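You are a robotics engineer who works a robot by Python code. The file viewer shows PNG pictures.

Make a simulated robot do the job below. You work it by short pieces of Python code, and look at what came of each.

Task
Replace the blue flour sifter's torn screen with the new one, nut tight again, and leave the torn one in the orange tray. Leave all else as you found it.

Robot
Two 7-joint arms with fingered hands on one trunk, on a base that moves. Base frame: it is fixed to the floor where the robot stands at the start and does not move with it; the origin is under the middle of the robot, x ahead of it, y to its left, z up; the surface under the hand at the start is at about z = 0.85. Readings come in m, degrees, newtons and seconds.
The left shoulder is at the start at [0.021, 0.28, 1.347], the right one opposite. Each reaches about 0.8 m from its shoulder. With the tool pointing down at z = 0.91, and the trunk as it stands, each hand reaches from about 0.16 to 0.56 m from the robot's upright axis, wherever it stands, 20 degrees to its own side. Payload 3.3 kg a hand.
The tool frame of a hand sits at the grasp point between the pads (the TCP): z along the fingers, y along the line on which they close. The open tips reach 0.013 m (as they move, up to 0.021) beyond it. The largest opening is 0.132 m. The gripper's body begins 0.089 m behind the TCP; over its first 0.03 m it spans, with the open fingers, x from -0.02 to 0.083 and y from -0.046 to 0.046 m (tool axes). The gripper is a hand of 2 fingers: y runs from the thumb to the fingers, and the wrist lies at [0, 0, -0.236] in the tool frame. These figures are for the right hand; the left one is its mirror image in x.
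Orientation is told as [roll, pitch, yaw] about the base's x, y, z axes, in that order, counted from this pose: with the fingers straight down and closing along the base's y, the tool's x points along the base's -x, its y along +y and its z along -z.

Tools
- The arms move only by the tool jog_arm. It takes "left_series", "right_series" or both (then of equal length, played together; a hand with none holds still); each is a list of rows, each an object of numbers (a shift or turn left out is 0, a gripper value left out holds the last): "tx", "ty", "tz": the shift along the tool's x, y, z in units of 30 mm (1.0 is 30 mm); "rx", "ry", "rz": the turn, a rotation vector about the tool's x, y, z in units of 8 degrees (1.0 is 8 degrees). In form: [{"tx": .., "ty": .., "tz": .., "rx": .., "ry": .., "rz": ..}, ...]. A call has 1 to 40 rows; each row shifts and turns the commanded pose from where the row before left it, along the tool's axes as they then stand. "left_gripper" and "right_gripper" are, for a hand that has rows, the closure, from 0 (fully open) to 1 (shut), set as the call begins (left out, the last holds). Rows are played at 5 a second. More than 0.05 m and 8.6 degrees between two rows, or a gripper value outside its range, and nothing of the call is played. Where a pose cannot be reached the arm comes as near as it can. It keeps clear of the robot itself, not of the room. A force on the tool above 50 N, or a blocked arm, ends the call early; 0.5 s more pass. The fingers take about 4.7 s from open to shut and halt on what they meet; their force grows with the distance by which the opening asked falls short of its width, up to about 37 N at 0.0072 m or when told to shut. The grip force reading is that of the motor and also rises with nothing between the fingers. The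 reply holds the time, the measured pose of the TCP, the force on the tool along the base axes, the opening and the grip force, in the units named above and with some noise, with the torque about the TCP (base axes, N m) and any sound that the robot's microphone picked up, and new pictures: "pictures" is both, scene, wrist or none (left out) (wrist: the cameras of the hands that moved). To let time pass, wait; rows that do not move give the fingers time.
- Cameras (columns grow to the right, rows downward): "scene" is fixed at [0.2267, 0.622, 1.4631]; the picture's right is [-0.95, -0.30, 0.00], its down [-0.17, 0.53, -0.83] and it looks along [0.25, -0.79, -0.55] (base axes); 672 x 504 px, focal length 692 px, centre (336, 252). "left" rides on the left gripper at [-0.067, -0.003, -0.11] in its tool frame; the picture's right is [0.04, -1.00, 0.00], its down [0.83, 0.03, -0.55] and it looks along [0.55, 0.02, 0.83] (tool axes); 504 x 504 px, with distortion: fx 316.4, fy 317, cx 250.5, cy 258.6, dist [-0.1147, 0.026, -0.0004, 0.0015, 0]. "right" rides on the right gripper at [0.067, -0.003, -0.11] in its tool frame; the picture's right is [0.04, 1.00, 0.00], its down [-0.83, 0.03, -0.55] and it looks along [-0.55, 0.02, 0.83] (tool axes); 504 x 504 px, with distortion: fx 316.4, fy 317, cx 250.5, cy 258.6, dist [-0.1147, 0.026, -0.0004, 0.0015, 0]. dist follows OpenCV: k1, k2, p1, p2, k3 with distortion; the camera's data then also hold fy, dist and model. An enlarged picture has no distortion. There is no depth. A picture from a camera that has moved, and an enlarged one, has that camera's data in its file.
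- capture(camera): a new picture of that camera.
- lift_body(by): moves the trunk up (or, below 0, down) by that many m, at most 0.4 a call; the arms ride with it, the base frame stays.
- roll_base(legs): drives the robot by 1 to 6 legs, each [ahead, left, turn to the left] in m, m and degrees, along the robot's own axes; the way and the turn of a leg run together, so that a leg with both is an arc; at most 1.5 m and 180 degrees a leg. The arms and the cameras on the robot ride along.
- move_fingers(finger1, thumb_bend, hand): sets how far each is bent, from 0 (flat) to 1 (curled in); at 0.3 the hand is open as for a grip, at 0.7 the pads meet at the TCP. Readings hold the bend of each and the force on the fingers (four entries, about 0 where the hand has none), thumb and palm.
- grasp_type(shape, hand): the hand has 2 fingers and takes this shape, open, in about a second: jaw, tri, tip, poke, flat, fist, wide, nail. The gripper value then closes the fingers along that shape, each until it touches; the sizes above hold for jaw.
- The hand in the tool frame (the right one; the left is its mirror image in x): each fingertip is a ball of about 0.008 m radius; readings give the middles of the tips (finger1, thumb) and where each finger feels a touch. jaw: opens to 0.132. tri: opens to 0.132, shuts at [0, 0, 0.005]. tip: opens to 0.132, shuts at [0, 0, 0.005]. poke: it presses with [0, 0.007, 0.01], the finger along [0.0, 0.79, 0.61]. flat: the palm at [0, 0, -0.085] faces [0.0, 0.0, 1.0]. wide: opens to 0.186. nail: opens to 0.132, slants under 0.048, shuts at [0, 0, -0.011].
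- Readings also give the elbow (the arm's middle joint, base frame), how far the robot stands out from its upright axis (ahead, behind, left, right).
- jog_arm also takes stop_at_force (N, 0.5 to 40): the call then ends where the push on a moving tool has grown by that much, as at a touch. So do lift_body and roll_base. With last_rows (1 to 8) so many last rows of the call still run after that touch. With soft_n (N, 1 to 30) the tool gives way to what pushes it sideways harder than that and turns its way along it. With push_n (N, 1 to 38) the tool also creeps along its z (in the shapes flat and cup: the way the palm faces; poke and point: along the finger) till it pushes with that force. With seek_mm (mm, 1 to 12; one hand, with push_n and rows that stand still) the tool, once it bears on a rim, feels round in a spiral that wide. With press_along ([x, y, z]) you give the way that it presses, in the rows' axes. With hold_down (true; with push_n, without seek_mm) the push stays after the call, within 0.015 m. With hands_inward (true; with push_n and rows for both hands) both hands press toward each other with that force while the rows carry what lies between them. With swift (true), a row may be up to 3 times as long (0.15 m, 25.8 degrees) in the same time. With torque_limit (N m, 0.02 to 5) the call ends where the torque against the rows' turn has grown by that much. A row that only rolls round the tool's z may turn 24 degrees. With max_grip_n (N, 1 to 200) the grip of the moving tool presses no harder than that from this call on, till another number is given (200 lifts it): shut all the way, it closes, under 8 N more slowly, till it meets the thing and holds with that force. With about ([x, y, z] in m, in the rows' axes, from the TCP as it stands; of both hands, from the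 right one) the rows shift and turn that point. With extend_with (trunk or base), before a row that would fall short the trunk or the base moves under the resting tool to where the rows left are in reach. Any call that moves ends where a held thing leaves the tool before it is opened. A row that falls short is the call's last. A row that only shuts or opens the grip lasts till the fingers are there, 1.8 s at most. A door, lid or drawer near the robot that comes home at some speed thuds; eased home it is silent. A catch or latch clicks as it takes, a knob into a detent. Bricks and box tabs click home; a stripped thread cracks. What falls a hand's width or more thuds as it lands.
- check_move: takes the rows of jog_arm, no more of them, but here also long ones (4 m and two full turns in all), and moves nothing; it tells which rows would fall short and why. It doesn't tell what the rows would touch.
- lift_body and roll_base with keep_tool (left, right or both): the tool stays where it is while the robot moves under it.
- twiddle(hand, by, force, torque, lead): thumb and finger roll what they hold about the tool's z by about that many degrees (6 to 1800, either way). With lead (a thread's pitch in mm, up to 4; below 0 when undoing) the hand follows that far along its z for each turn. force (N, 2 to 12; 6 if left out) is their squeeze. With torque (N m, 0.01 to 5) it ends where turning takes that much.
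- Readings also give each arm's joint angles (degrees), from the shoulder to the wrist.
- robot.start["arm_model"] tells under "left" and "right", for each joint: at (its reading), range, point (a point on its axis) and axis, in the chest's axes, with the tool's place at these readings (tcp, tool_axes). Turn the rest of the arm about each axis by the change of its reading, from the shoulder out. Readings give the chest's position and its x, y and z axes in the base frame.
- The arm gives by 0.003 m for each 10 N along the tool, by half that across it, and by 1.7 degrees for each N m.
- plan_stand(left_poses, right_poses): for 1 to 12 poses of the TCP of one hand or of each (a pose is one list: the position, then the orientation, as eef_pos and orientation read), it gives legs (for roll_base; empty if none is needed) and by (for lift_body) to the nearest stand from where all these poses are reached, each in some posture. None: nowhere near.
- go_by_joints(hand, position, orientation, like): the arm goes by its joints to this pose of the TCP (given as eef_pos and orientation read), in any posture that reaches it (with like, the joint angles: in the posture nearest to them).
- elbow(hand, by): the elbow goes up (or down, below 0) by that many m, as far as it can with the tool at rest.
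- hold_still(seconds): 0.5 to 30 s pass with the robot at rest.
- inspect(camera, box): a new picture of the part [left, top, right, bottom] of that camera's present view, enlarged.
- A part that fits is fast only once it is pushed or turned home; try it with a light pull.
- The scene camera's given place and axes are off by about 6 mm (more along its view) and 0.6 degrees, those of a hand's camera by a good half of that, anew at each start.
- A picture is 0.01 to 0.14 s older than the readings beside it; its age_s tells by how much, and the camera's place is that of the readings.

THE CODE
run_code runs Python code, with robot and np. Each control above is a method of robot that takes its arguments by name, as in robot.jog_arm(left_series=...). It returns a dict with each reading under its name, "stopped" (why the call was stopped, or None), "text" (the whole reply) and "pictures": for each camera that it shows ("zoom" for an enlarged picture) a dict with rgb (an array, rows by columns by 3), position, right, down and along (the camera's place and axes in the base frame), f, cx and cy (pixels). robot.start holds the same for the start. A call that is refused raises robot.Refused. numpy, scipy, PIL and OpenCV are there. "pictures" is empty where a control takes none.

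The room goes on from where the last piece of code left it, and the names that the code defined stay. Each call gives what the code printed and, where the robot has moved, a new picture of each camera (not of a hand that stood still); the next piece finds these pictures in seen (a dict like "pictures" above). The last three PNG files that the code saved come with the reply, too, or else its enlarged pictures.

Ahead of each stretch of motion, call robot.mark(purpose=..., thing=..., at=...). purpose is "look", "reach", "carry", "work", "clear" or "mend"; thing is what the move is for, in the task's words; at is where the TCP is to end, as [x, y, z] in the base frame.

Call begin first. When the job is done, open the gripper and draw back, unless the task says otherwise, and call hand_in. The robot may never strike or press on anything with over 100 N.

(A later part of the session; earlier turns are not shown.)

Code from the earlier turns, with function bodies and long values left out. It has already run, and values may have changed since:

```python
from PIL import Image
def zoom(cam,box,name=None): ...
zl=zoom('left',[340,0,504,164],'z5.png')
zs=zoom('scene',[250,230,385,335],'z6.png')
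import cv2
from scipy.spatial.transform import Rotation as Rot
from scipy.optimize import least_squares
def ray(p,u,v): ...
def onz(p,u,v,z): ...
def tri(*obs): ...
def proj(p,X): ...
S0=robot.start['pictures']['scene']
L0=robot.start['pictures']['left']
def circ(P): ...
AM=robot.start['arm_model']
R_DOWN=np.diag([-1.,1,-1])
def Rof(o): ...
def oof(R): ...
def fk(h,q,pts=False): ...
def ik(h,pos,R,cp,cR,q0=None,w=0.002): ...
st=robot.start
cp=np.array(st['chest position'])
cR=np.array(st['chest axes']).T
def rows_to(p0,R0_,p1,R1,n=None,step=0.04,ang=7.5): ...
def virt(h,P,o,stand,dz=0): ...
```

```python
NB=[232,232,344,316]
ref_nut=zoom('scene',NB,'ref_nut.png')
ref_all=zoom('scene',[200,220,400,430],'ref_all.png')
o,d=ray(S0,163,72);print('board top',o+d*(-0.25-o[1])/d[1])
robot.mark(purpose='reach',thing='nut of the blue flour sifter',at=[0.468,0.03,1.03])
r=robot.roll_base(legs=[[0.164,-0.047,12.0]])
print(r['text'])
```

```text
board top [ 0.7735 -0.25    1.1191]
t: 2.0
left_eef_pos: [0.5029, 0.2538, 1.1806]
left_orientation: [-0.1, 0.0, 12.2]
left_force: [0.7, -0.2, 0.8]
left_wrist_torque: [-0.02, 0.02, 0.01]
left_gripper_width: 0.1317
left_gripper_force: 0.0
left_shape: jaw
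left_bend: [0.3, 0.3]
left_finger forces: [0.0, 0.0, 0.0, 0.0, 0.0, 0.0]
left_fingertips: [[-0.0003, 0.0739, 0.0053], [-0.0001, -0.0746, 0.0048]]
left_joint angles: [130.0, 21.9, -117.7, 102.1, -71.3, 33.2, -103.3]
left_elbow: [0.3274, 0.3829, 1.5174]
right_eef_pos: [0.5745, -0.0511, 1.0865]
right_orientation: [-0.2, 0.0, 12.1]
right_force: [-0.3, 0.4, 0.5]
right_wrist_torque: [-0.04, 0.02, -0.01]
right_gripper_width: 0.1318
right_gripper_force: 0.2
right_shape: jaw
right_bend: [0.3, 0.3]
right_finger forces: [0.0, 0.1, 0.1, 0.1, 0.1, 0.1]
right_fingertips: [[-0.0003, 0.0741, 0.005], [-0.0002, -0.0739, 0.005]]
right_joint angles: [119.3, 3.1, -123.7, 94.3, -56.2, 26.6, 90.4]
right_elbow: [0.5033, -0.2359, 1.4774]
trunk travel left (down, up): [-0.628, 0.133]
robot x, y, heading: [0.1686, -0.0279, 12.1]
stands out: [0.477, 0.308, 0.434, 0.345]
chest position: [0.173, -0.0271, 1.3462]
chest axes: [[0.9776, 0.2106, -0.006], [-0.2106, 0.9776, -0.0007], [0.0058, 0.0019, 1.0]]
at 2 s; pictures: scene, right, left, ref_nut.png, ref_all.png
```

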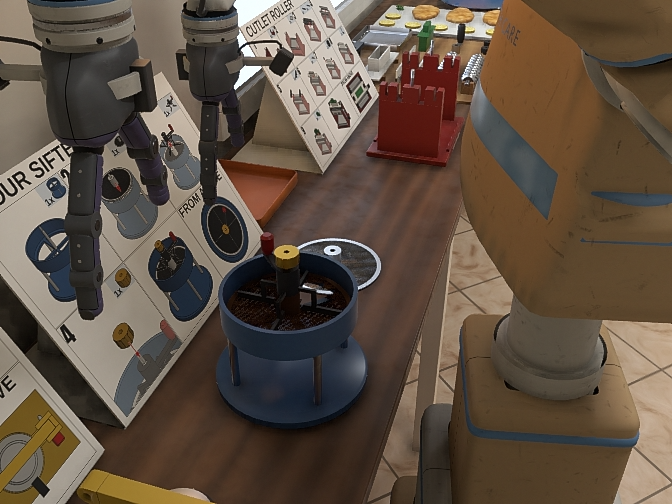

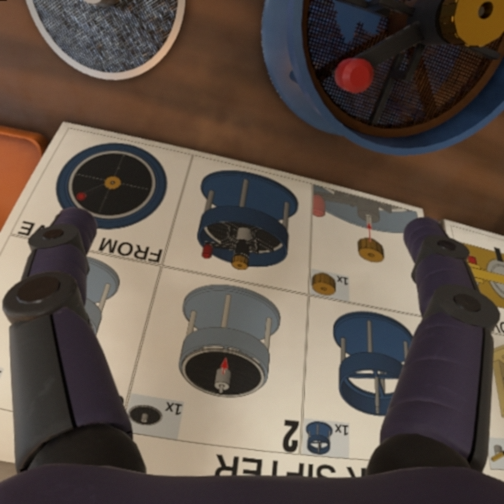

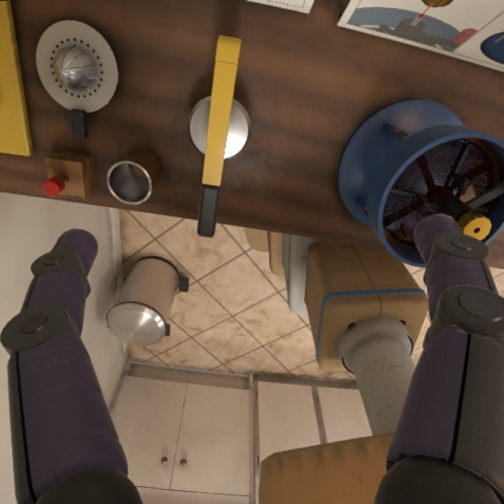

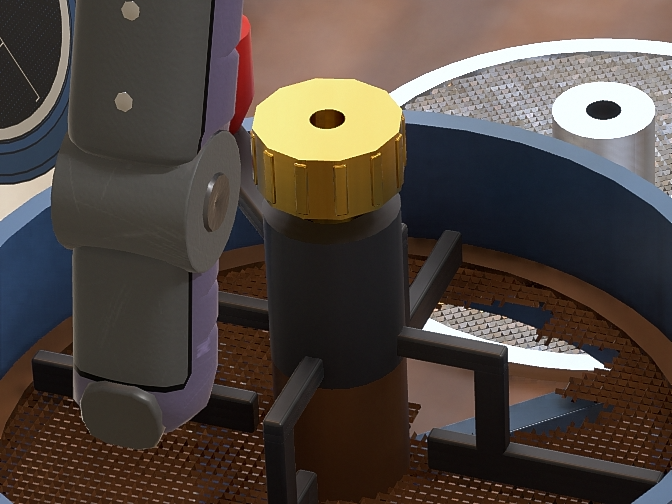

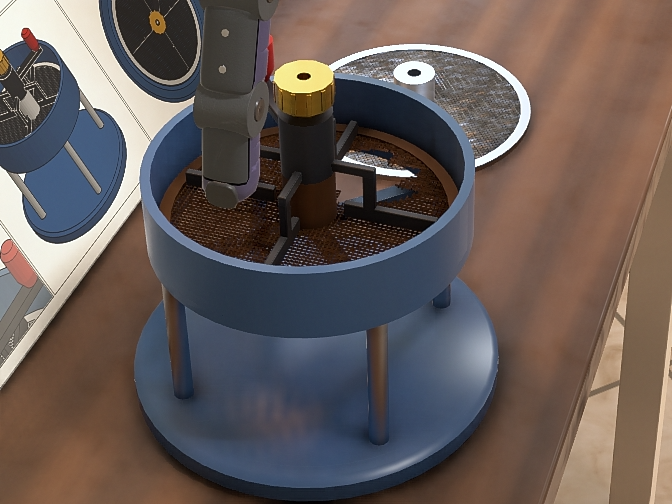

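```python
cur=r
LOG=[]
def snap(name,cam,box,save=None):
    p=zoom(cam,box,save);p['cam']=cam;p['state']={k:v for k,v in cur.items() if k not in('pictures','text')};PIC[name]=p;return p
PIC={}
S1,R1,L1=seen['scene'],seen['right'],seen['left']
a=snap('r1','right',[304,0,504,200],'z1.png')
b=snap('l1','left',[404,160,504,260],'z2.png')
c=snap('s1','scene',[232,226,344,310],'z3.png')
ref_all2=zoom('scene',[200,220,400,430])
```

```text
at 2 s; pictures: z1.png, z2.png, z3.png
```

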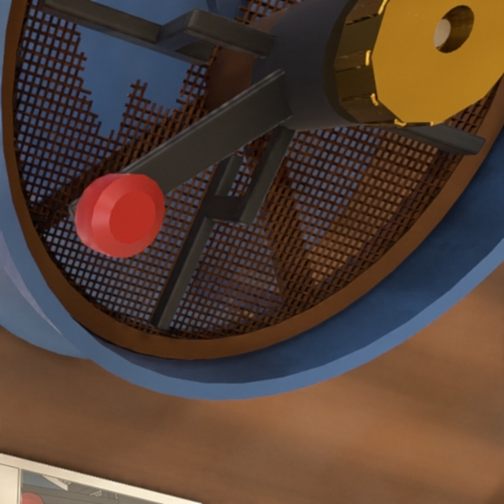

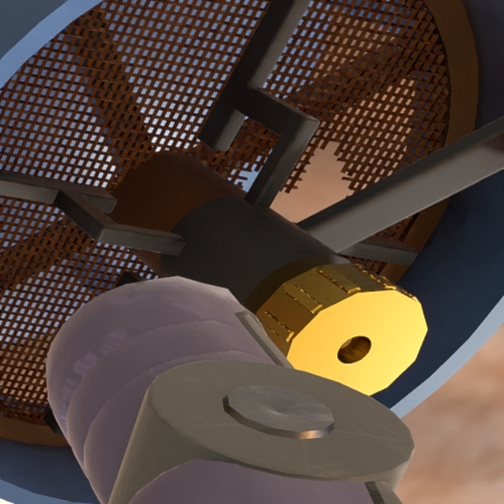

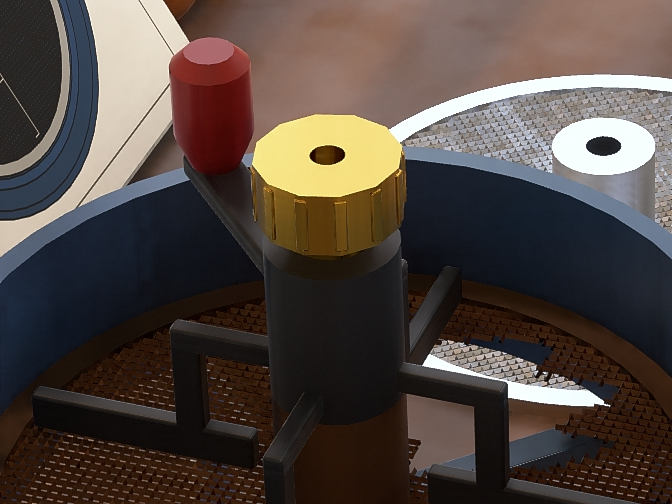

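```python
print(tri((a,454,29),(b,354,349.5)),tri((a,454,29),(c,327,155)),tri((b,354,349.5),(c,327,155)),tri((a,454,29),(b,354,349.5),(c,327,155)))
print('left only',tri((b,354,349.5),(zl,487,92)))
for z in (1.03,1.035,1.04): print(z,onz(a,454,29,z),onz(b,354,349.5,z),onz(zl,487,92,z),onz(c,327,155,z))
print('knob',tri((a,135,216),(c,208,52)))
X=onz(c,327,155,1.035);D=(X-c['position'])@c['along'];s=D/c['f'];print('mm/px',s*1000,'nut dia',155*s,'hole',36*s,'hub',135*s)
def zfront(p,X,rad,v):
    dd=np.array(p['position'])-X;dd[2]=0;dd/=np.linalg.norm(dd)
    zz=np.linspace(0.84,1.2,3601);P=np.array([[*(X+dd*rad)[:2],z] for z in zz]);uv=proj(p,P);return zz[np.argmin(abs(uv[:,1]-v))]
print('nut top',zfront(c,X,0.014,197),'nut bot',zfront(c,X,0.014,256),'agit top',zfront(c,X,0.013,279),'agit bot',zfront(c,X,0.013,424))
print('screen',zfront(zs,X,0.013,410))
cp=np.array(cur['chest position']);cR=np.array(cur['chest axes']).T
```

```text
(array([0.4671, 0.025 , 1.0345]), [0.0036, 0.0036]) (array([0.4693, 0.0262, 1.0376]), [0.0055, 0.0055]) (array([0.4731, 0.031 , 1.0397]), [0.0003, 0.0003]) (array([0.47  , 0.0264, 1.0367]), [0.0063, 0.0018, 0.0048])
left only (array([0.4716, 0.027 , 1.0361]), [0.0003, 0.0003])
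1.03 [0.462  0.0284 1.03  ] [0.4692 0.0215 1.03  ] [0.4721 0.0224 1.03  ] [0.4787 0.018  1.03  ]
1.035 [0.4635 0.0256 1.035 ] [0.4711 0.0262 1.035 ] [0.4718 0.0259 1.035 ] [0.4758 0.025  1.035 ]
1.04 [0.4649 0.0227 1.04  ] [0.473  0.0309 1.04  ] [0.4715 0.0294 1.04  ] [0.4729 0.0319 1.04  ]
knob (array([ 0.5094, -0.0127,  1.0285]), [0.0058, 0.0058])
mm/px 0.1862694674942649 nut dia 0.028871767461611058 hole 0.006705700829793536 hub 0.02514637811172576
nut top 1.0351 nut bot 1.0218 agit top 1.0159 agit bot 0.9821
screen 0.9546
at 2 s; pictures: none, as the robot has not moved
```

```python
ims=[]
for nm,cam,box in (('lf','left',[20,200,120,300]),('lt','left',[400,190,500,290]),('rt','right',[20,180,120,280]),('rf','right',[385,190,485,290])):
    p=snap(nm,cam,box);im=p['rgb'].copy()
    Rr=Rof(cur[cam+'_orientation']);t=np.array(cur[cam+'_eef_pos'])
    for tip in cur[cam+'_fingertips']:
        X=t+Rr@np.array(tip);v=X-p['position'];v/=np.linalg.norm(v);e1=np.cross(v,[0,0,1]);e1/=np.linalg.norm(e1);e2=np.cross(v,e1)
        for an in np.linspace(0,6.28,60):
            u=proj(p,X+0.008*(np.cos(an)*e1+np.sin(an)*e2))[0];cv2.circle(im,(int(u[0]),int(u[1])),1,(0,255,0),-1)
    ims.append(im)
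Image.fromarray(np.vstack([np.hstack(ims[:2]),np.hstack(ims[2:])])).save('z1.png')
```

```text
at 2 s; pictures: z1.png
```

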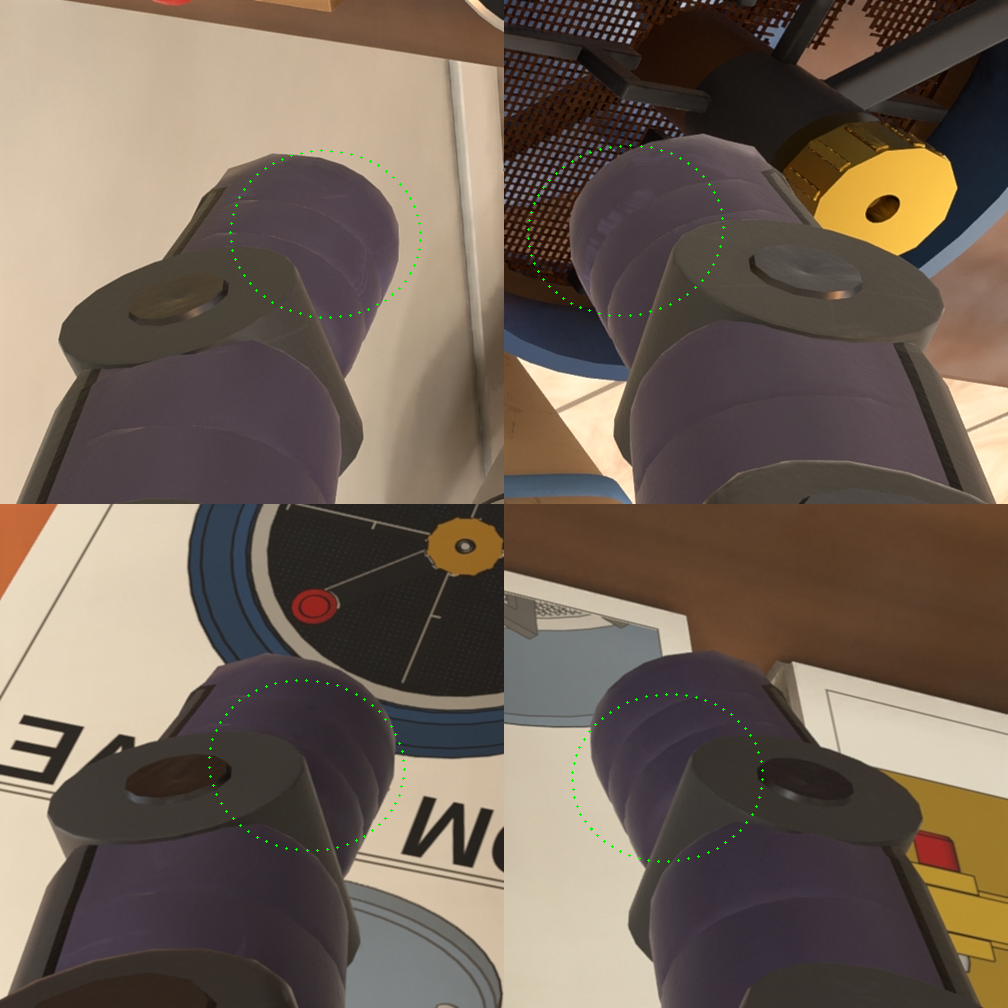

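```python
def pose(h): return np.array(cur[h+'_eef_pos']),Rof(cur[h+'_orientation'])
def brief(r,hs=('left','right')):
    s='t=%.1f stopped=%s'%(r['t'],r['stopped'])
    for h in hs: s+='\n  %s pos %s ori %s F %s T %s w %s gf %s q %s'%(h,r[h+'_eef_pos'],r[h+'_orientation'],r[h+'_force'],r[h+'_wrist_torque'],r[h+'_gripper_width'],r[h+'_gripper_force'],np.round(r[h+'_joint angles']))
    for l in r['text'].split('\n'):
        k=l.split(':')[0]
        if k not in robot.start: s+='\n  | '+l
    print(s)
def upd(r,hs=('left','right')):
    global cur
    cur=r;LOG.append(r['text']);brief(r,hs);return r
def clos(w): return float(np.clip(1-w/0.132,0,1))
VIEWS=[]
def view(cam):
    p=robot.capture(camera=cam)['pictures'][cam];p['cam']=cam;p['state']={k:v for k,v in cur.items() if k not in('pictures','text')};VIEWS.append(p);return p
view('left');view('right')
robot.mark(purpose='reach',thing='nut of the blue flour sifter',at=[0.471,0.027,1.028])
upd(robot.grasp_type(shape='tip',hand='left'))
Lr=rows_to(*pose('left'),[0.471,0.027,1.075],Rof([0,0,-65]),n=12)
Rr_=rows_to(*pose('right'),[0.47,-0.22,1.09],Rof([0,0,-20]),n=7)
print(robot.check_move(left_series=Lr,right_series=Rr_+[{}]*5)['text'])
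upd(robot.jog_arm(left_series=Lr[:7],right_series=Rr_,left_gripper=clos(0.046),right_gripper=clos(0.046)))
view('left');view('right');snap('l2','left',[200,0,504,304],'z1.png')
upd(robot.jog_arm(left_series=Lr[7:]))
view('left');snap('l3','left',[170,90,350,270],'z2.png')
```

```text
t=2.9 stopped=None
  left pos [0.5059, 0.2537, 1.1797] ori [-0.1, 0.1, 12.2] F [-0.8, -1.6, 0.9] T [-0.01, -0.01, 0.01] w 0.1317 gf 0.0 q [ 130.   22. -118.  102.  -71.   33. -104.]
  right pos [0.5768, -0.0499, 1.0867] ori [-0.2, 0.1, 12.1] F [0.2, -0.5, 0.2] T [-0.03, 0.02, 0.02] w 0.1318 gf 0.0 q [ 119.    3. -124.   94.  -56.   27.   90.]
every row is in reach
left fingertips at the last pose, as now bent (base frame): [[0.536, 0.058, 1.071], [0.401, -0.005, 1.071]]
right fingertips at the last pose, as now bent (base frame): [[0.495, -0.152, 1.086], [0.444, -0.291, 1.086]]
t=5.5 stopped=None
  left pos [0.4824, 0.1208, 1.1185] ori [0.1, 0.3, -32.8] F [0.1, 0.3, 0.4] T [0.0, 0.0, 0.04] w 0.045 gf 0.0 q [ 123.    3. -113.  105.  -61.   26. -124.]
  right pos [0.4679, -0.2218, 1.0924] ori [0.2, 0.1, -19.7] F [-0.3, 0.3, 0.0] T [0.01, -0.03, 0.01] w 0.0461 gf 0.0 q [ 128.   36. -122.  144.  -61.   11.  134.]
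  | left joints allow a turn about the tool's z of: [50.0, -300.0]
  | right joints allow a turn about the tool's z of: [40.0, -300.0]
t=7.4 stopped=None
  left pos [0.4677, 0.0257, 1.0744] ori [-0.1, 0.3, -65.0] F [-0.1, 0.2, 0.8] T [0.0, 0.01, -0.02] w 0.0451 gf 0.1 q [ 116.  -14. -111.   95.  -60.   23. -147.]
  right pos [0.4696, -0.2219, 1.0909] ori [0.2, 0.2, -19.7] F [0.1, -0.3, 0.1] T [-0.01, -0.01, -0.03] w 0.0461 gf 0.1 q [ 128.   36. -122.  144.  -61.   11.  134.]
  | left joints allow a turn about the tool's z of: [20.0, -320.0]
at 7 s; pictures: scene, right, left, z1.png, z2.png
```

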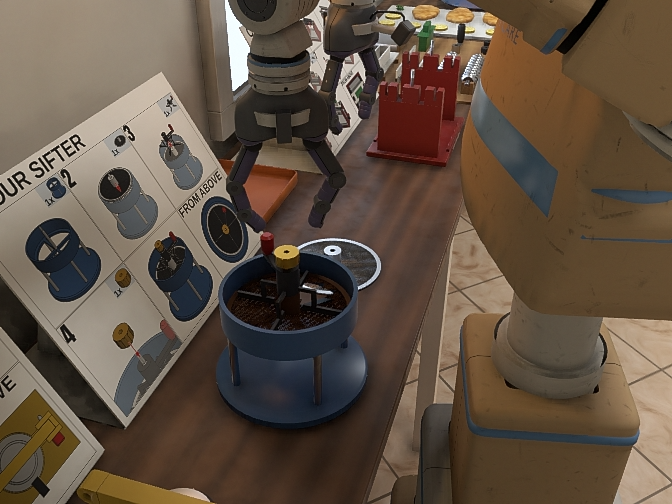

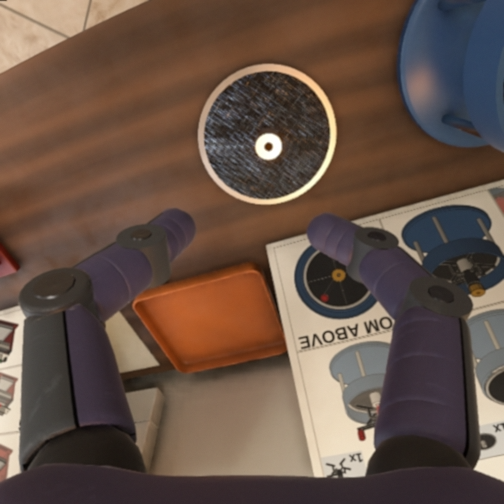

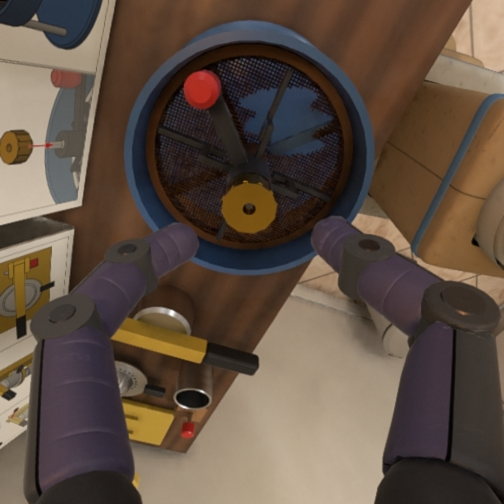

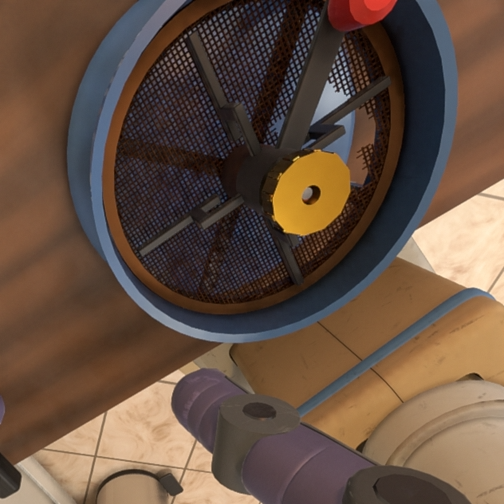

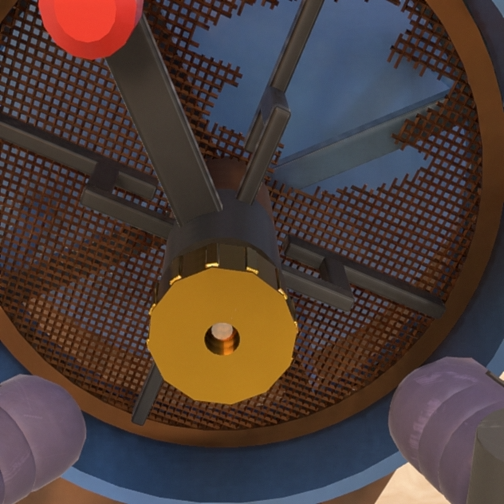

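```python
l1,l2,l3=PIC['l1'],PIC['l2'],PIC['l3']
print(tri((l1,354,349.5),(l2,311,194),(l3,222,339)),tri((l2,311,194),(l3,222,339)),tri((l1,354,349.5),(l3,222,339)))
for p in (l1,l2,l3): 
    s=p['state'];R=Rof(s['left_orientation']);print(p['position'],R.T@(p['position']-s['left_eef_pos']),R.T@p['right'],R.T@p['down'],R.T@p['along'])
for z in (1.033,1.036,1.039):
    print(z,circ([onz(l3,u,v,z) for u,v in [(217,266),(252,274),(282,297),(297,333),(291,370),(265,396),(226,404),(187,396),(158,370),(149,335),(158,299),(184,275)]]))
for i in range(4): print(robot.capture(camera='left')['pictures']['left']['position'])
print(robot.capture(camera='left').keys())
p=snap('l3b','left',[150,160,370,290],'z1.png')
p=snap('s3','scene',[215,165,355,270],'z2.png')
p=snap('r2','right',[120,180,380,400],'z3.png')
```

```text
(array([0.4693, 0.0264, 1.0364]), [0.0022, 0.0011, 0.0027]) (array([0.4687, 0.0262, 1.0384]), [0.0016, 0.0016]) (array([0.4691, 0.0271, 1.0362]), [0.0024, 0.0024])
[0.5691 0.2655 1.2907] [-0.0672 -0.0027 -0.1101] [ 0.0417 -0.9992  0.0005] [ 0.8322  0.0343 -0.5535] [0.5529 0.0235 0.833 ]
[0.5378 0.0812 1.2291] [-0.0674 -0.0031 -0.111 ] [ 0.0411 -0.9992 -0.0014] [ 0.8326  0.0349 -0.5529] [0.5524 0.0216 0.8333]
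[ 0.4931 -0.0364  1.185 ] [-0.0664 -0.0034 -0.1109] [ 0.0404 -0.9993 -0.    ] [ 0.8324  0.0337 -0.5532] [0.5528 0.0222 0.8331]
1.033 (array([0.4659, 0.0291]), np.float64(0.0147), 0.00031)
1.036 (array([0.4665, 0.0278]), np.float64(0.0144), 0.0003)
1.039 (array([0.467 , 0.0265]), np.float64(0.0141), 0.0003)
[ 0.4931 -0.0364  1.185 ]
[ 0.4931 -0.0364  1.185 ]
[ 0.4931 -0.0364  1.185 ]
[ 0.4931 -0.0364  1.185 ]
dict_keys(['stopped', 'text', 'taken', 'pictures'])
at 7 s; pictures: z1.png, z2.png, z3.png
```

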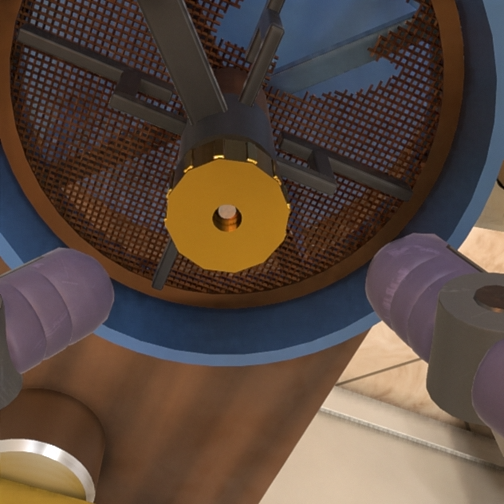

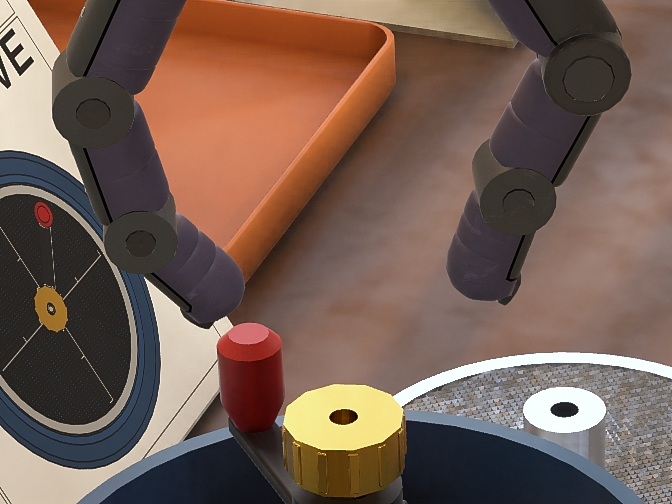

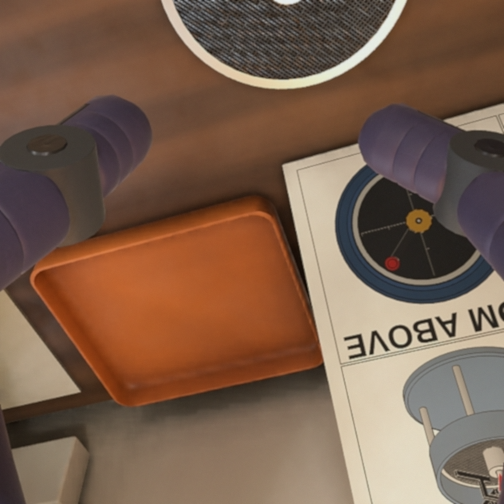

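```python
NOM={'left':(np.array([-0.067,-0.003,-0.110]),np.array([[0.0405,-0.9992,0],[0.8324,0.0337,-0.5532],[0.5528,0.0224,0.8330]]).T),
     'right':(np.array([0.067,-0.003,-0.110]),np.array([[0.0405,0.9992,0],[-0.8324,0.0337,-0.5532],[-0.5528,0.0224,0.8330]]).T)}
CAL={'left':np.zeros(6),'right':np.zeros(6),'scene':np.zeros(6)}
def toolpose(p):
    t,Rc=NOM[p['cam']];C=np.c_[p['right'],p['down'],p['along']];R=C@Rc.T;return p['position']-R@t,R
def fix(p,cal=None):
    cal=(cal or CAL)[p['cam']];C=np.c_[p['right'],p['down'],p['along']];q=dict(p)
    q['position']=p['position']+C@cal[:3];C2=C@Rot.from_rotvec(cal[3:]).as_matrix()
    q['right'],q['down'],q['along']=C2.T;return q
SIL=[('lf',0,[(399,238),(385,198),(355,172),(315,156),(392,280)]),('lt',1,[(67,215),(78,180),(105,155),(150,139),(75,262)]),
     ('rt',1,[(395,238),(384,200),(355,172),(310,156)]),('rf',0,[(87,232),(97,198),(125,172),(165,152)]),
     ('l3b',0,[(114,285),(106,263),(90,252),(108,310)]),('l3b',1,[(366,278),(372,255),(388,240),(372,303)]),
     ('r2',1,[(151,130),(145,112),(130,100)]),('r2',0,[(359,138),(365,120),(380,108)])]
OBS={'nut':[('l1',354,349.5),('l2',311,194),('l3',222,339),('r1',454,29),('s1',327,155)],
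     'knob':[('r1',135,216),('s1',208,52),('l3',88,13)]}
def ba(verbose=True):
    names=list(OBS);cams=['left','right','scene']
    X0=[tri(*[(PIC[n],u,v) for n,u,v in OBS[k]])[0] for k in names]
    def un(x): return {c:x[6*i:6*i+6] for i,c in enumerate(cams)},x[18],x[19:].reshape(-1,3)
    def f(x):
        cal,rv,X=un(x);res=[];F={}
        def G(n):
            if n not in F: F[n]=fix(PIC[n],cal)
            return F[n]
        for k,P in zip(names,X):
            for n,u,v in OBS[k]:
                o,d=ray(G(n),u,v);res+=list(np.cross(P-o,d)/SIG.get(n,0.0008))
        for n,i,pts in SIL:
            p=PIC[n];t,R=toolpose(p);P=t+R@np.array(p['state'][p['cam']+'_fingertips'][i])
            for u,v in pts:
                o,d=ray(G(n),u,v);res.append((np.linalg.norm(np.cross(P-o,d))-rv)/0.0007)
        for c in cams:
            k=2 if c=='scene' else 1
            res+=list(cal[c][:3]/(0.0035*k))+list(cal[c][3:]/np.radians(0.35*k))
        res.append((rv-0.008)/0.001)
        return np.array(res)
    s=least_squares(f,np.r_[np.zeros(18),0.008,np.ravel(X0)])
    cal,rv,X=un(s.x);CAL.update(cal)
    if verbose:
        for c in cams: print(c,cal[c][:3]*1000,np.degrees(cal[c][3:]))
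        print('r',rv,'cost',s.cost)
        for k,P in zip(names,X): print(k,P,[(n,round(1000*float(np.linalg.norm(np.cross(P-ray(fix(PIC[n]),u,v)[0],ray(fix(PIC[n]),u,v)[1]))),1)) for n,u,v in OBS[k]])
    return dict(zip(names,X))
SIG={'l1':0.002,'r1':0.002}
W=ba()
t,R=toolpose(l3);print(t,R.T@(W['nut']-t))
print(cur['left_fingertips'],cur['chest position'],cur['chest axes'],cur['robot x, y, heading'])
```

```text
left [-1.2993 -0.313   5.3777] [-0.0863 -0.0332  0.3412]
right [-0.4782  4.1494  1.52  ] [-0.0725  0.065   0.3273]
scene [1.4078 1.2494 0.7746] [-0.2144  0.3684  0.0353]
r 0.007862910612876686 cost 7.23192983982251
nut [0.4676 0.0291 1.0344] [('l1', 0.6), ('l2', 0.7), ('l3', 0.6), ('r1', 0.8), ('s1', 0.2)]
knob [ 0.5077 -0.0112  1.0248] [('r1', 1.1), ('s1', 0.3), ('l3', 0.4)]
[0.4671 0.026  1.0753] [0.0024 0.0019 0.0409]
[[-0.0004, 0.0298, 0.0041], [-0.0006, -0.0311, 0.0043]] [0.174, -0.0297, 1.3462] [[0.9776, 0.2103, -0.0063], [-0.2103, 0.9776, 0.0014], [0.0065, 0.0, 1.0]] [0.1681, -0.0279, 12.0]
at 7 s; pictures: none, as the robot has not moved
```

```python
def rel(h,d,dyaw=0,n=None,step=0.02,**kw):
    p,R=pose(h);R1=Rot.from_euler('z',dyaw,degrees=True).as_matrix()@R
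    return rows_to(p,R,p+np.array(d),R1,n=n,step=step)
def go(h,rows,grip=None,**kw):
    k={h+'_series':rows}
    if grip is not None: k[h+'_gripper']=grip
    return upd(robot.jog_arm(**k,**kw),(h,))
go('left',rel('left',[0.0,0.003,-0.0425],n=3)+[{}],clos(0.039))
p=snap('l4','left',[180,180,340,340],'z1.png')
p=snap('s4','scene',[232,216,344,300],'z2.png')
```

```text
t=8.4 stopped=None
  left pos [0.4685, 0.0278, 1.0335] ori [-0.1, 0.4, -65.0] F [0.4, -0.1, 0.1] T [0.0, 0.04, 0.02] w 0.0389 gf 0.0 q [ 110.  -15. -116.   94.  -58.   18. -148.]
  | left joints allow a turn about the tool's z of: [10.0, -330.0]
at 8 s; pictures: scene, left, z1.png, z2.png
```

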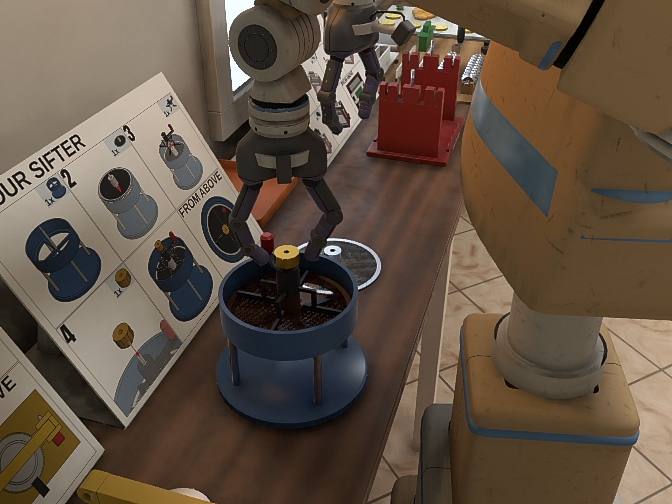

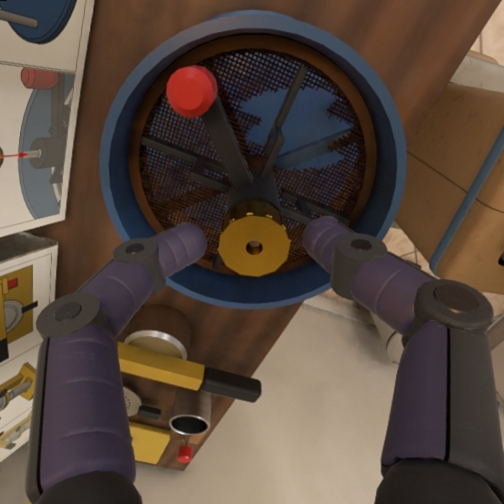

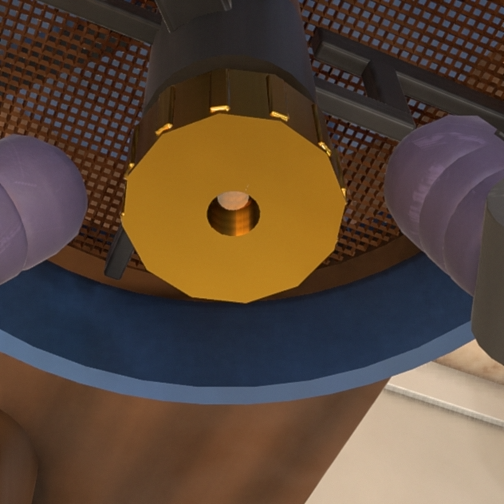

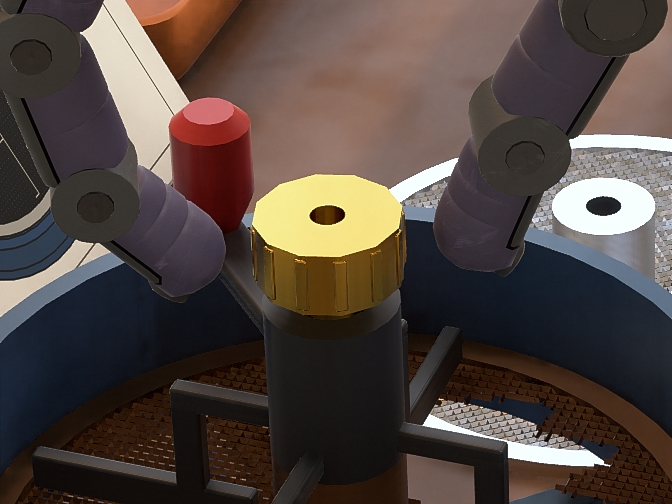

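```python
robot.mark(purpose='work',thing='nut',at=[0.4685,0.028,1.033])
go('left',[{}]*3,1.0,max_grip_n=20)
print(cur['left_fingertips'],cur['left_finger forces'])
p=snap('l5','left',[180,180,340,340])
for i in range(3):
    go('left',[{'rz':-0.5}])
p=snap('l6','left',[180,180,340,340],'z1.png')
p=snap('s6','scene',[232,216,344,300],'z2.png')
p=snap('s6a','scene',[200,220,400,430],'z3.png')
```

```text
t=10.5 stopped=None
  left pos [0.4682, 0.0279, 1.0333] ori [-0.1, 0.4, -65.0] F [0.1, -2.4, -0.3] T [0.03, 0.01, -0.04] w 0.0219 gf 19.9 q [ 110.  -15. -116.   94.  -58.   18. -148.]
  | left_mean force: [-0.29, -0.13, 0.06]
  | left_touch: [[0.0006, 0.0129, 0.005], [0.0002, -0.0121, 0.0046]]
  | right_mean force: [0.12, -0.06, -0.15]
  | left joints allow a turn about the tool's z of: [20.0, -330.0]
[[0.0006, 0.0181, 0.0052], [-0.0001, -0.0179, 0.0036]] [17.9, 0.0, 0.0, 0.0, 18.4, 0.0]
t=11.1 stopped=None
  left pos [0.4683, 0.028, 1.0334] ori [-0.2, 0.4, -61.3] F [-1.1, -1.9, 0.9] T [0.03, -0.02, -0.2] w 0.0219 gf 20.0 q [ 110.  -15. -115.   94.  -58.   18. -144.]
  | left_touch: [[0.0014, 0.0132, 0.0047], [-0.0011, -0.0135, 0.0039]]
  | left joints allow a turn about the tool's z of: [20.0, -320.0]
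t=11.7 stopped=None
  left pos [0.4677, 0.0302, 1.0306] ori [-0.1, -0.1, -57.6] F [-3.1, -3.8, -0.5] T [-0.01, 0.04, -0.31] w 0.0219 gf 20.0 q [ 110.  -14. -115.   94.  -59.   16. -141.]
  | left_touch: [[0.0014, 0.0127, 0.005], [-0.0009, -0.0129, 0.0048]]
  | left joints allow a turn about the tool's z of: [30.0, -320.0]
t=12.2 stopped=None
  left pos [0.4676, 0.0301, 1.0309] ori [-0.2, -0.1, -53.6] F [-1.8, -0.9, -2.3] T [0.02, 0.03, -0.27] w 0.0219 gf 19.6 q [ 109.  -14. -114.   94.  -60.   16. -137.]
  | left_touch: [[0.0014, 0.013, 0.0046], [-0.0015, -0.0132, 0.0044]]
  | left joints allow a turn about the tool's z of: [30.0, -310.0]
at 12 s; pictures: scene, left, z1.png, z2.png, z3.png
```

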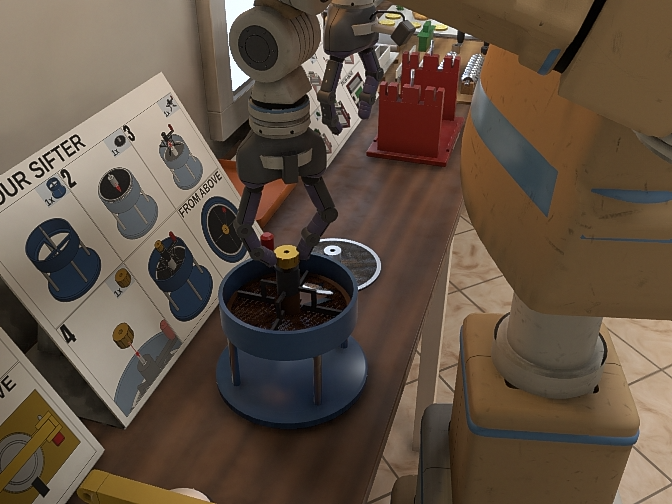

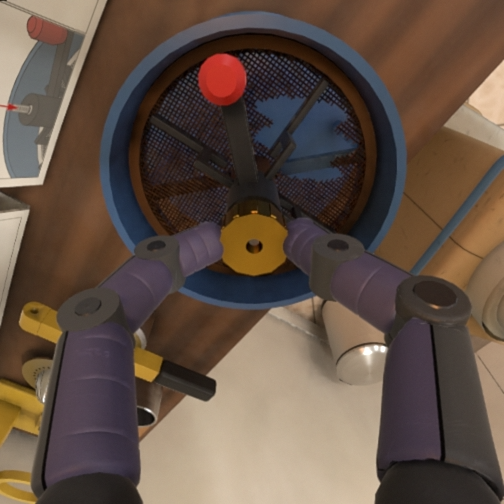

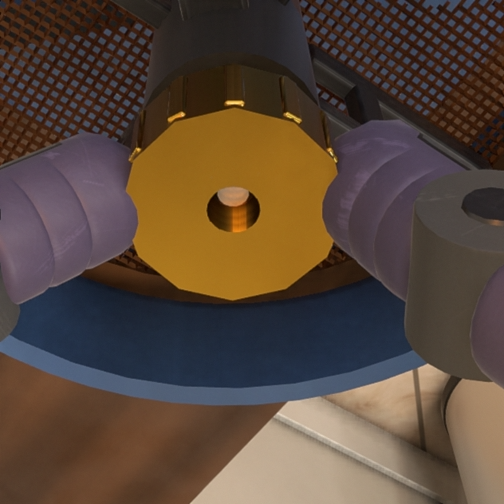

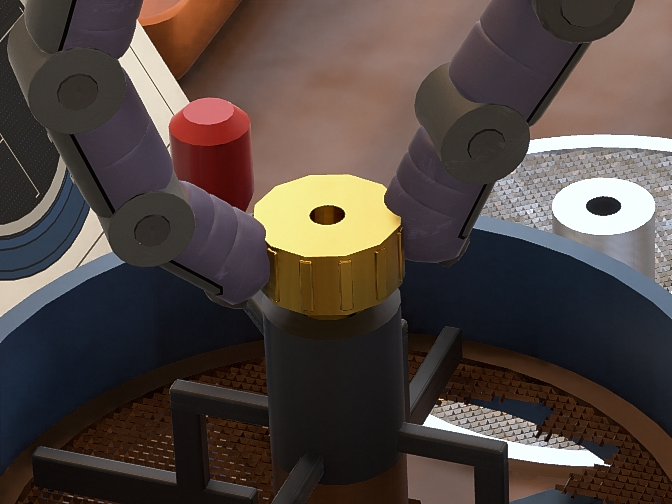

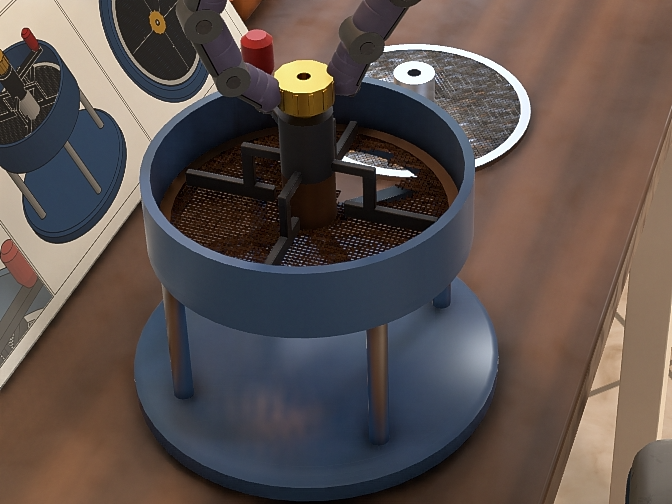

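```python
go('left',[{'rz':-1.0}]*2)
def turn_rows(deg,lead,step=22):
    n=int(np.ceil(abs(deg)/step));return [{'rz':deg/n/8,'tz':lead*deg/n/360/30}]*n
try:
    go('left',turn_rows(-270,1.5),torque_limit=0.4)
except robot.Refused as e:
    print(e)
p=snap('l7','left',[180,180,340,340],'z1.png')
p=snap('s7','scene',[232,216,344,300],'z2.png')
```

```text
t=12.9 stopped=None
  left pos [0.4678, 0.0299, 1.0307] ori [-0.2, 0.2, -37.4] F [-3.2, -0.6, -0.6] T [0.01, 0.0, -0.08] w 0.0219 gf 19.9 q [ 107.  -14. -112.   93.  -63.   16. -122.]
  | left_touch: [[0.0001, 0.0134, 0.0051], [-0.001, -0.0127, 0.0039]]
  | left joints allow a turn about the tool's z of: [40.0, -300.0]
t=16.0 stopped=None
  left pos [0.4675, 0.0294, 1.033] ori [-0.3, 0.0, -127.0] F [-1.2, 0.9, -2.1] T [0.01, -0.05, -0.06] w 0.0222 gf 20.6 q [ 102.  -13. -105.   91.  -72.   11.  144.]
  | left_touch: [[0.001, 0.0125, 0.0052], [-0.0001, -0.0132, 0.0042]]
  | left joints allow a turn about the tool's z of: [90.0, -30.0]
at 16 s; pictures: scene, left, z1.png, z2.png
```

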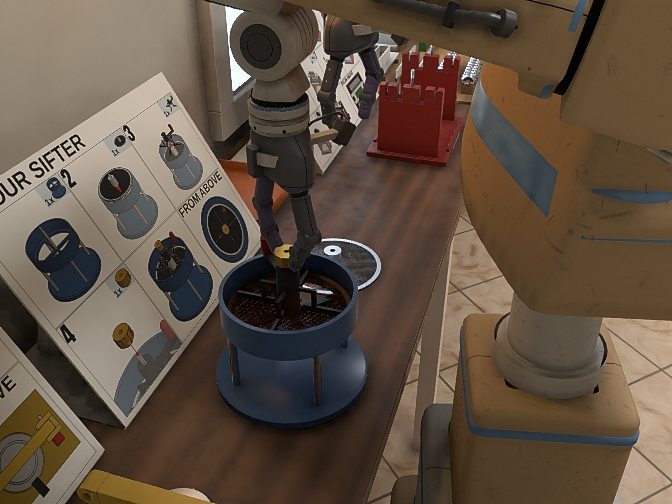

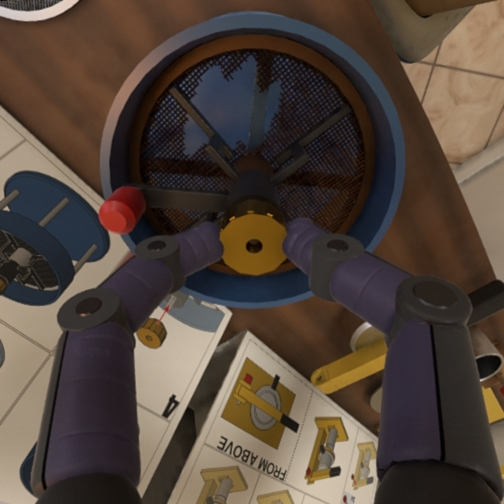

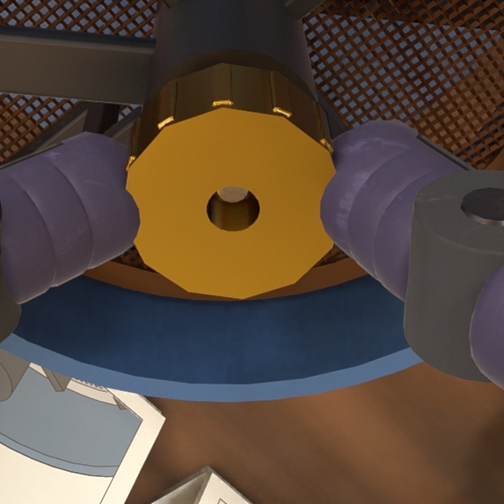

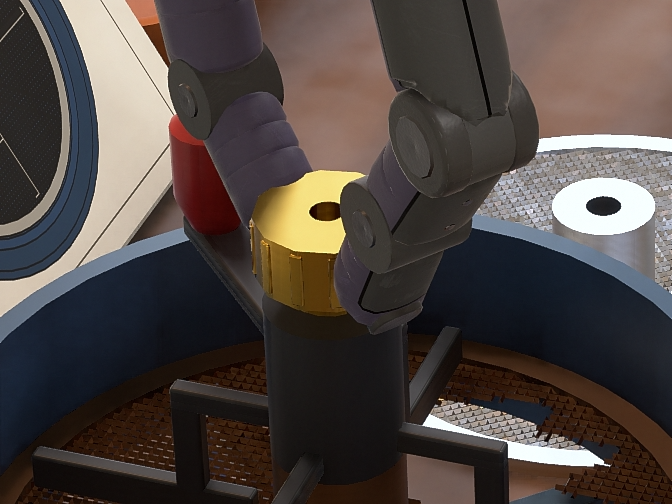

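```python
r=upd(robot.twiddle(hand='left',by=-1080,lead=-1.0,force=8),('left',))
p=snap('l8','left',[180,180,340,340],'z1.png')
p=snap('s8','scene',[232,216,344,300],'z2.png')
```

```text
t=80.8 stopped=None
  left pos [0.4693, 0.0293, 1.0337] ori [-0.9, 0.4, -117.3] F [-0.3, -0.2, -0.1] T [-0.02, -0.01, 0.01] w 0.0286 gf 0.2 q [ 94. -12. -96.  87. -84.   5. 149.]
  | left_mean force: [0.64, 0.46, 0.07]
  | right_mean force: [-0.04, 0.05, -0.03]
  | fingers rolled: -430.0
  | strokes: 8
at 81 s; pictures: scene, left, z1.png, z2.png
```

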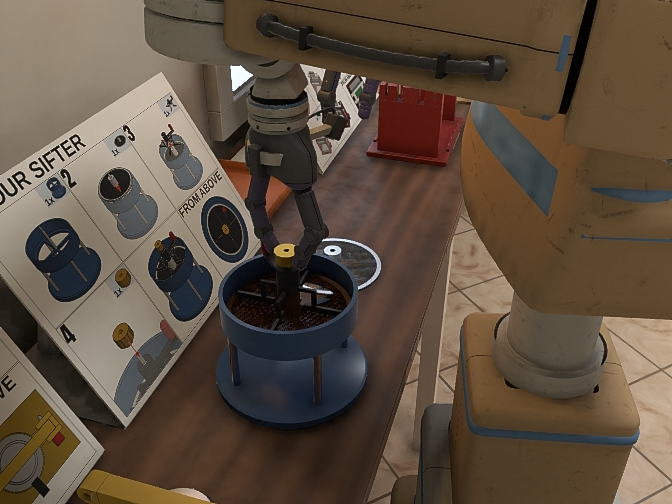

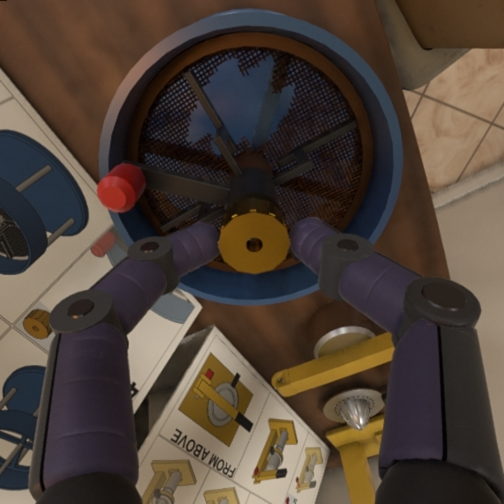

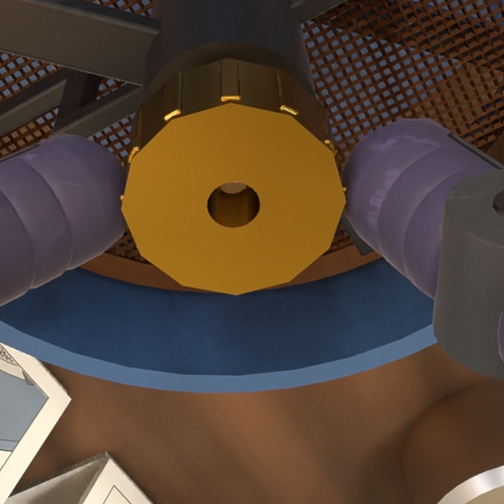

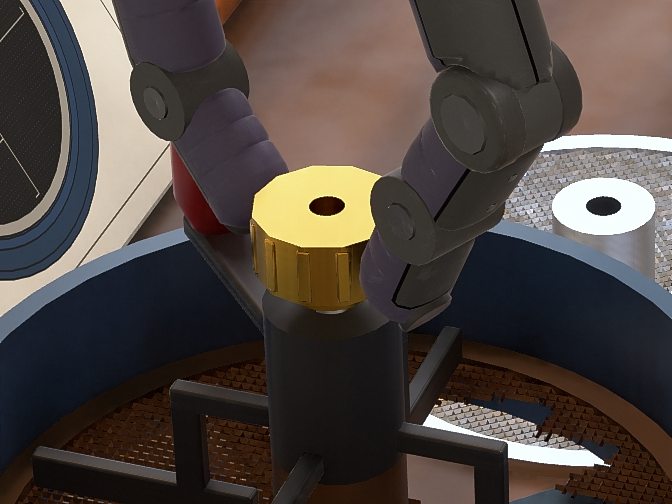

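```python
print(LOG[-1])
print(robot.check_move(left_series=turn_rows(300,0,23.5))['text'])
def nut_in_tool(p,u,v,r_px=None,z=None):
    t,R=toolpose(p);X=onz(fix(p),u,v,z);return R.T@(X-t),X
print(nut_in_tool(PIC['l4'],233.5,214,z=1.0344),nut_in_tool(PIC['l6'],233,210,z=1.0344),nut_in_tool(PIC['l7'],233,208.5,z=1.0352),nut_in_tool(PIC['l8'],233.5,205,z=1.0364),sep='\n')
```

```text
t: 80.8
left_eef_pos: [0.4693, 0.0293, 1.0337]
left_orientation: [-0.9, 0.4, -117.3]
left_force: [-0.3, -0.2, -0.1]
left_mean force: [0.64, 0.46, 0.07]
left_wrist_torque: [-0.02, -0.01, 0.01]
left_gripper_width: 0.0286
left_gripper_force: 0.2
left_shape: tip
left_bend: [0.62, 0.61]
left_finger forces: [0.2, 0.0, 0.1, 0.0, 0.0, 0.0]
left_fingertips: [[0.0003, 0.0212, 0.0045], [-0.0002, -0.0224, 0.0034]]
left_joint angles: [94.1, -12.1, -95.8, 86.7, -84.4, 4.6, 149.4]
left_elbow: [0.4209, 0.2193, 1.3644]
right_eef_pos: [0.4684, -0.2225, 1.091]
right_orientation: [0.2, 0.2, -19.7]
right_force: [0.1, 0.1, -0.7]
right_mean force: [-0.04, 0.05, -0.03]
right_wrist_torque: [0.04, -0.02, 0.03]
right_gripper_width: 0.0461
right_gripper_force: 0.0
right_shape: jaw
right_bend: [0.56, 0.56]
right_finger forces: [0.1, 0.0, 0.1, 0.1, 0.1, 0.0]
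right_fingertips: [[-0.0003, 0.0313, 0.0057], [-0.0002, -0.0317, 0.0047]]
right_joint angles: [127.6, 36.3, -122.4, 144.3, -61.3, 10.5, 134.0]
right_elbow: [0.4821, -0.4039, 1.4879]
trunk travel left (down, up): [-0.628, 0.132]
robot x, y, heading: [0.1681, -0.0279, 12.0]
stands out: [0.361, 0.308, 0.34, 0.507]
chest position: [0.1751, -0.0298, 1.347]
chest axes: [[0.9776, 0.2103, -0.0064], [-0.2103, 0.9776, 0.0015], [0.0065, -0.0002, 1.0]]
fingers rolled: -430.0
strokes: 8
every row is in reach
left fingertips at the last pose, as now bent (base frame): [[0.487, 0.041, 1.03], [0.451, 0.018, 1.031]]
(array([ 0.0001, -0.0004, -0.0012]), array([0.4682, 0.0291, 1.0344]))
(array([-0.0008, -0.0003, -0.0017]), array([0.4673, 0.0283, 1.0344]))
(array([-0.001 , -0.0003, -0.0017]), array([0.467 , 0.0289, 1.0352]))
(array([-0.0006, -0.0004, -0.0001]), array([0.4678, 0.0283, 1.0364]))
at 81 s; pictures: scene
```

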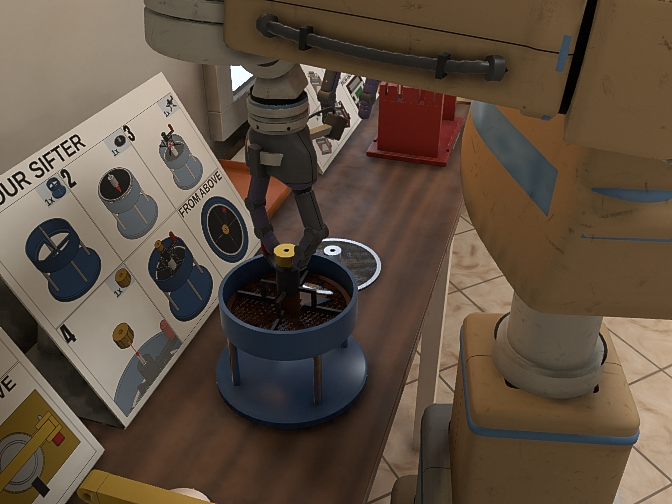

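```python
from scipy import ndimage as ndi
SB=[232,216,344,300]
def hole_scene(p):
    im=p['rgb'].astype(float);sub=im[120:260,290:365]
    y=(sub[...,0]>170)&(sub[...,1]>140)&(sub[...,2]<sub[...,1]*0.8)
    hole=ndi.binary_fill_holes(y)&~y;l,n=ndi.label(hole)
    if n==0: return None
    k=np.argmax(ndi.sum(hole,l,range(1,n+1)))+1;v,u=ndi.center_of_mass(l==k);return round(u+290,1),round(v+120,1),int((l==k).sum())
print([hole_scene(PIC[k]) for k in ('s4','s6','s7','s8')])
def undo_cycle(back=300,fwd=300,dz=0.0,pull=1.2):
    rows=[dict(x) for x in turn_rows(back,0,23.5)]
    for x in rows: x['tz']=-dz/30/len(rows)
    if cur['left_gripper_force']>2:
        go('left',[{}],clos(0.035))
        go('left',rows)
    else: go('left',rows,clos(0.035))
    go('left',[{}],1.0,max_grip_n=12)
    go('left',turn_rows(-fwd,1.0+pull*360/fwd,23.5)+[{}]*2,torque_limit=0.4)
    p=snap('s9','scene',SB,'z2.png');print('hole',hole_scene(p))
    snap('l9','left',[180,180,340,340],'z1.png')
undo_cycle()
```

```text
[(np.float64(327.0), np.float64(214.6), 554), (np.float64(326.9), np.float64(214.6), 558), None, (np.float64(326.4), np.float64(205.6), 561)]
t=83.9 stopped=None
  left pos [0.4695, 0.0299, 1.0344] ori [0.1, 1.0, -57.5] F [0.2, 0.5, -0.5] T [0.05, -0.01, -0.01] w 0.0356 gf 0.1 q [ 111.  -16. -116.   93.  -58.   19. -140.]
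  | left joints allow a turn about the tool's z of: [0.0, -320.0]
t=85.1 stopped=None
  left pos [0.4693, 0.0298, 1.0342] ori [0.1, 0.9, -57.2] F [-1.4, 0.6, -0.5] T [-0.01, -0.01, -0.03] w 0.0232 gf 12.5 q [ 111.  -16. -116.   93.  -58.   19. -140.]
  | left_mean force: [-0.36, -0.21, 0.07]
  | left_touch: [[0.0012, 0.0133, 0.0055], [-0.0011, -0.0135, 0.0032]]
  | right_mean force: [0.11, -0.06, -0.07]
  | left joints allow a turn about the tool's z of: [0.0, -320.0]
t=88.2 stopped=None
  left pos [0.4691, 0.0296, 1.035] ori [-0.9, 0.4, -116.8] F [-0.6, -4.1, -4.1] T [-0.03, -0.03, -0.05] w 0.0216 gf 12.0 q [ 101.  -13. -104.   90.  -74.   12.  154.]
  | left_mean force: [-0.63, -3.01, -3.46]
  | left_touch: [[0.001, 0.0141, 0.005], [-0.0012, -0.0128, 0.0043]]
  | right_mean force: [-0.17, 0.34, 0.35]
  | left joints allow a turn about the tool's z of: [90.0, -20.0]
hole (np.float64(326.1), np.float64(201.8), 553)
at 88 s; pictures: scene, left, z2.png, z1.png
```

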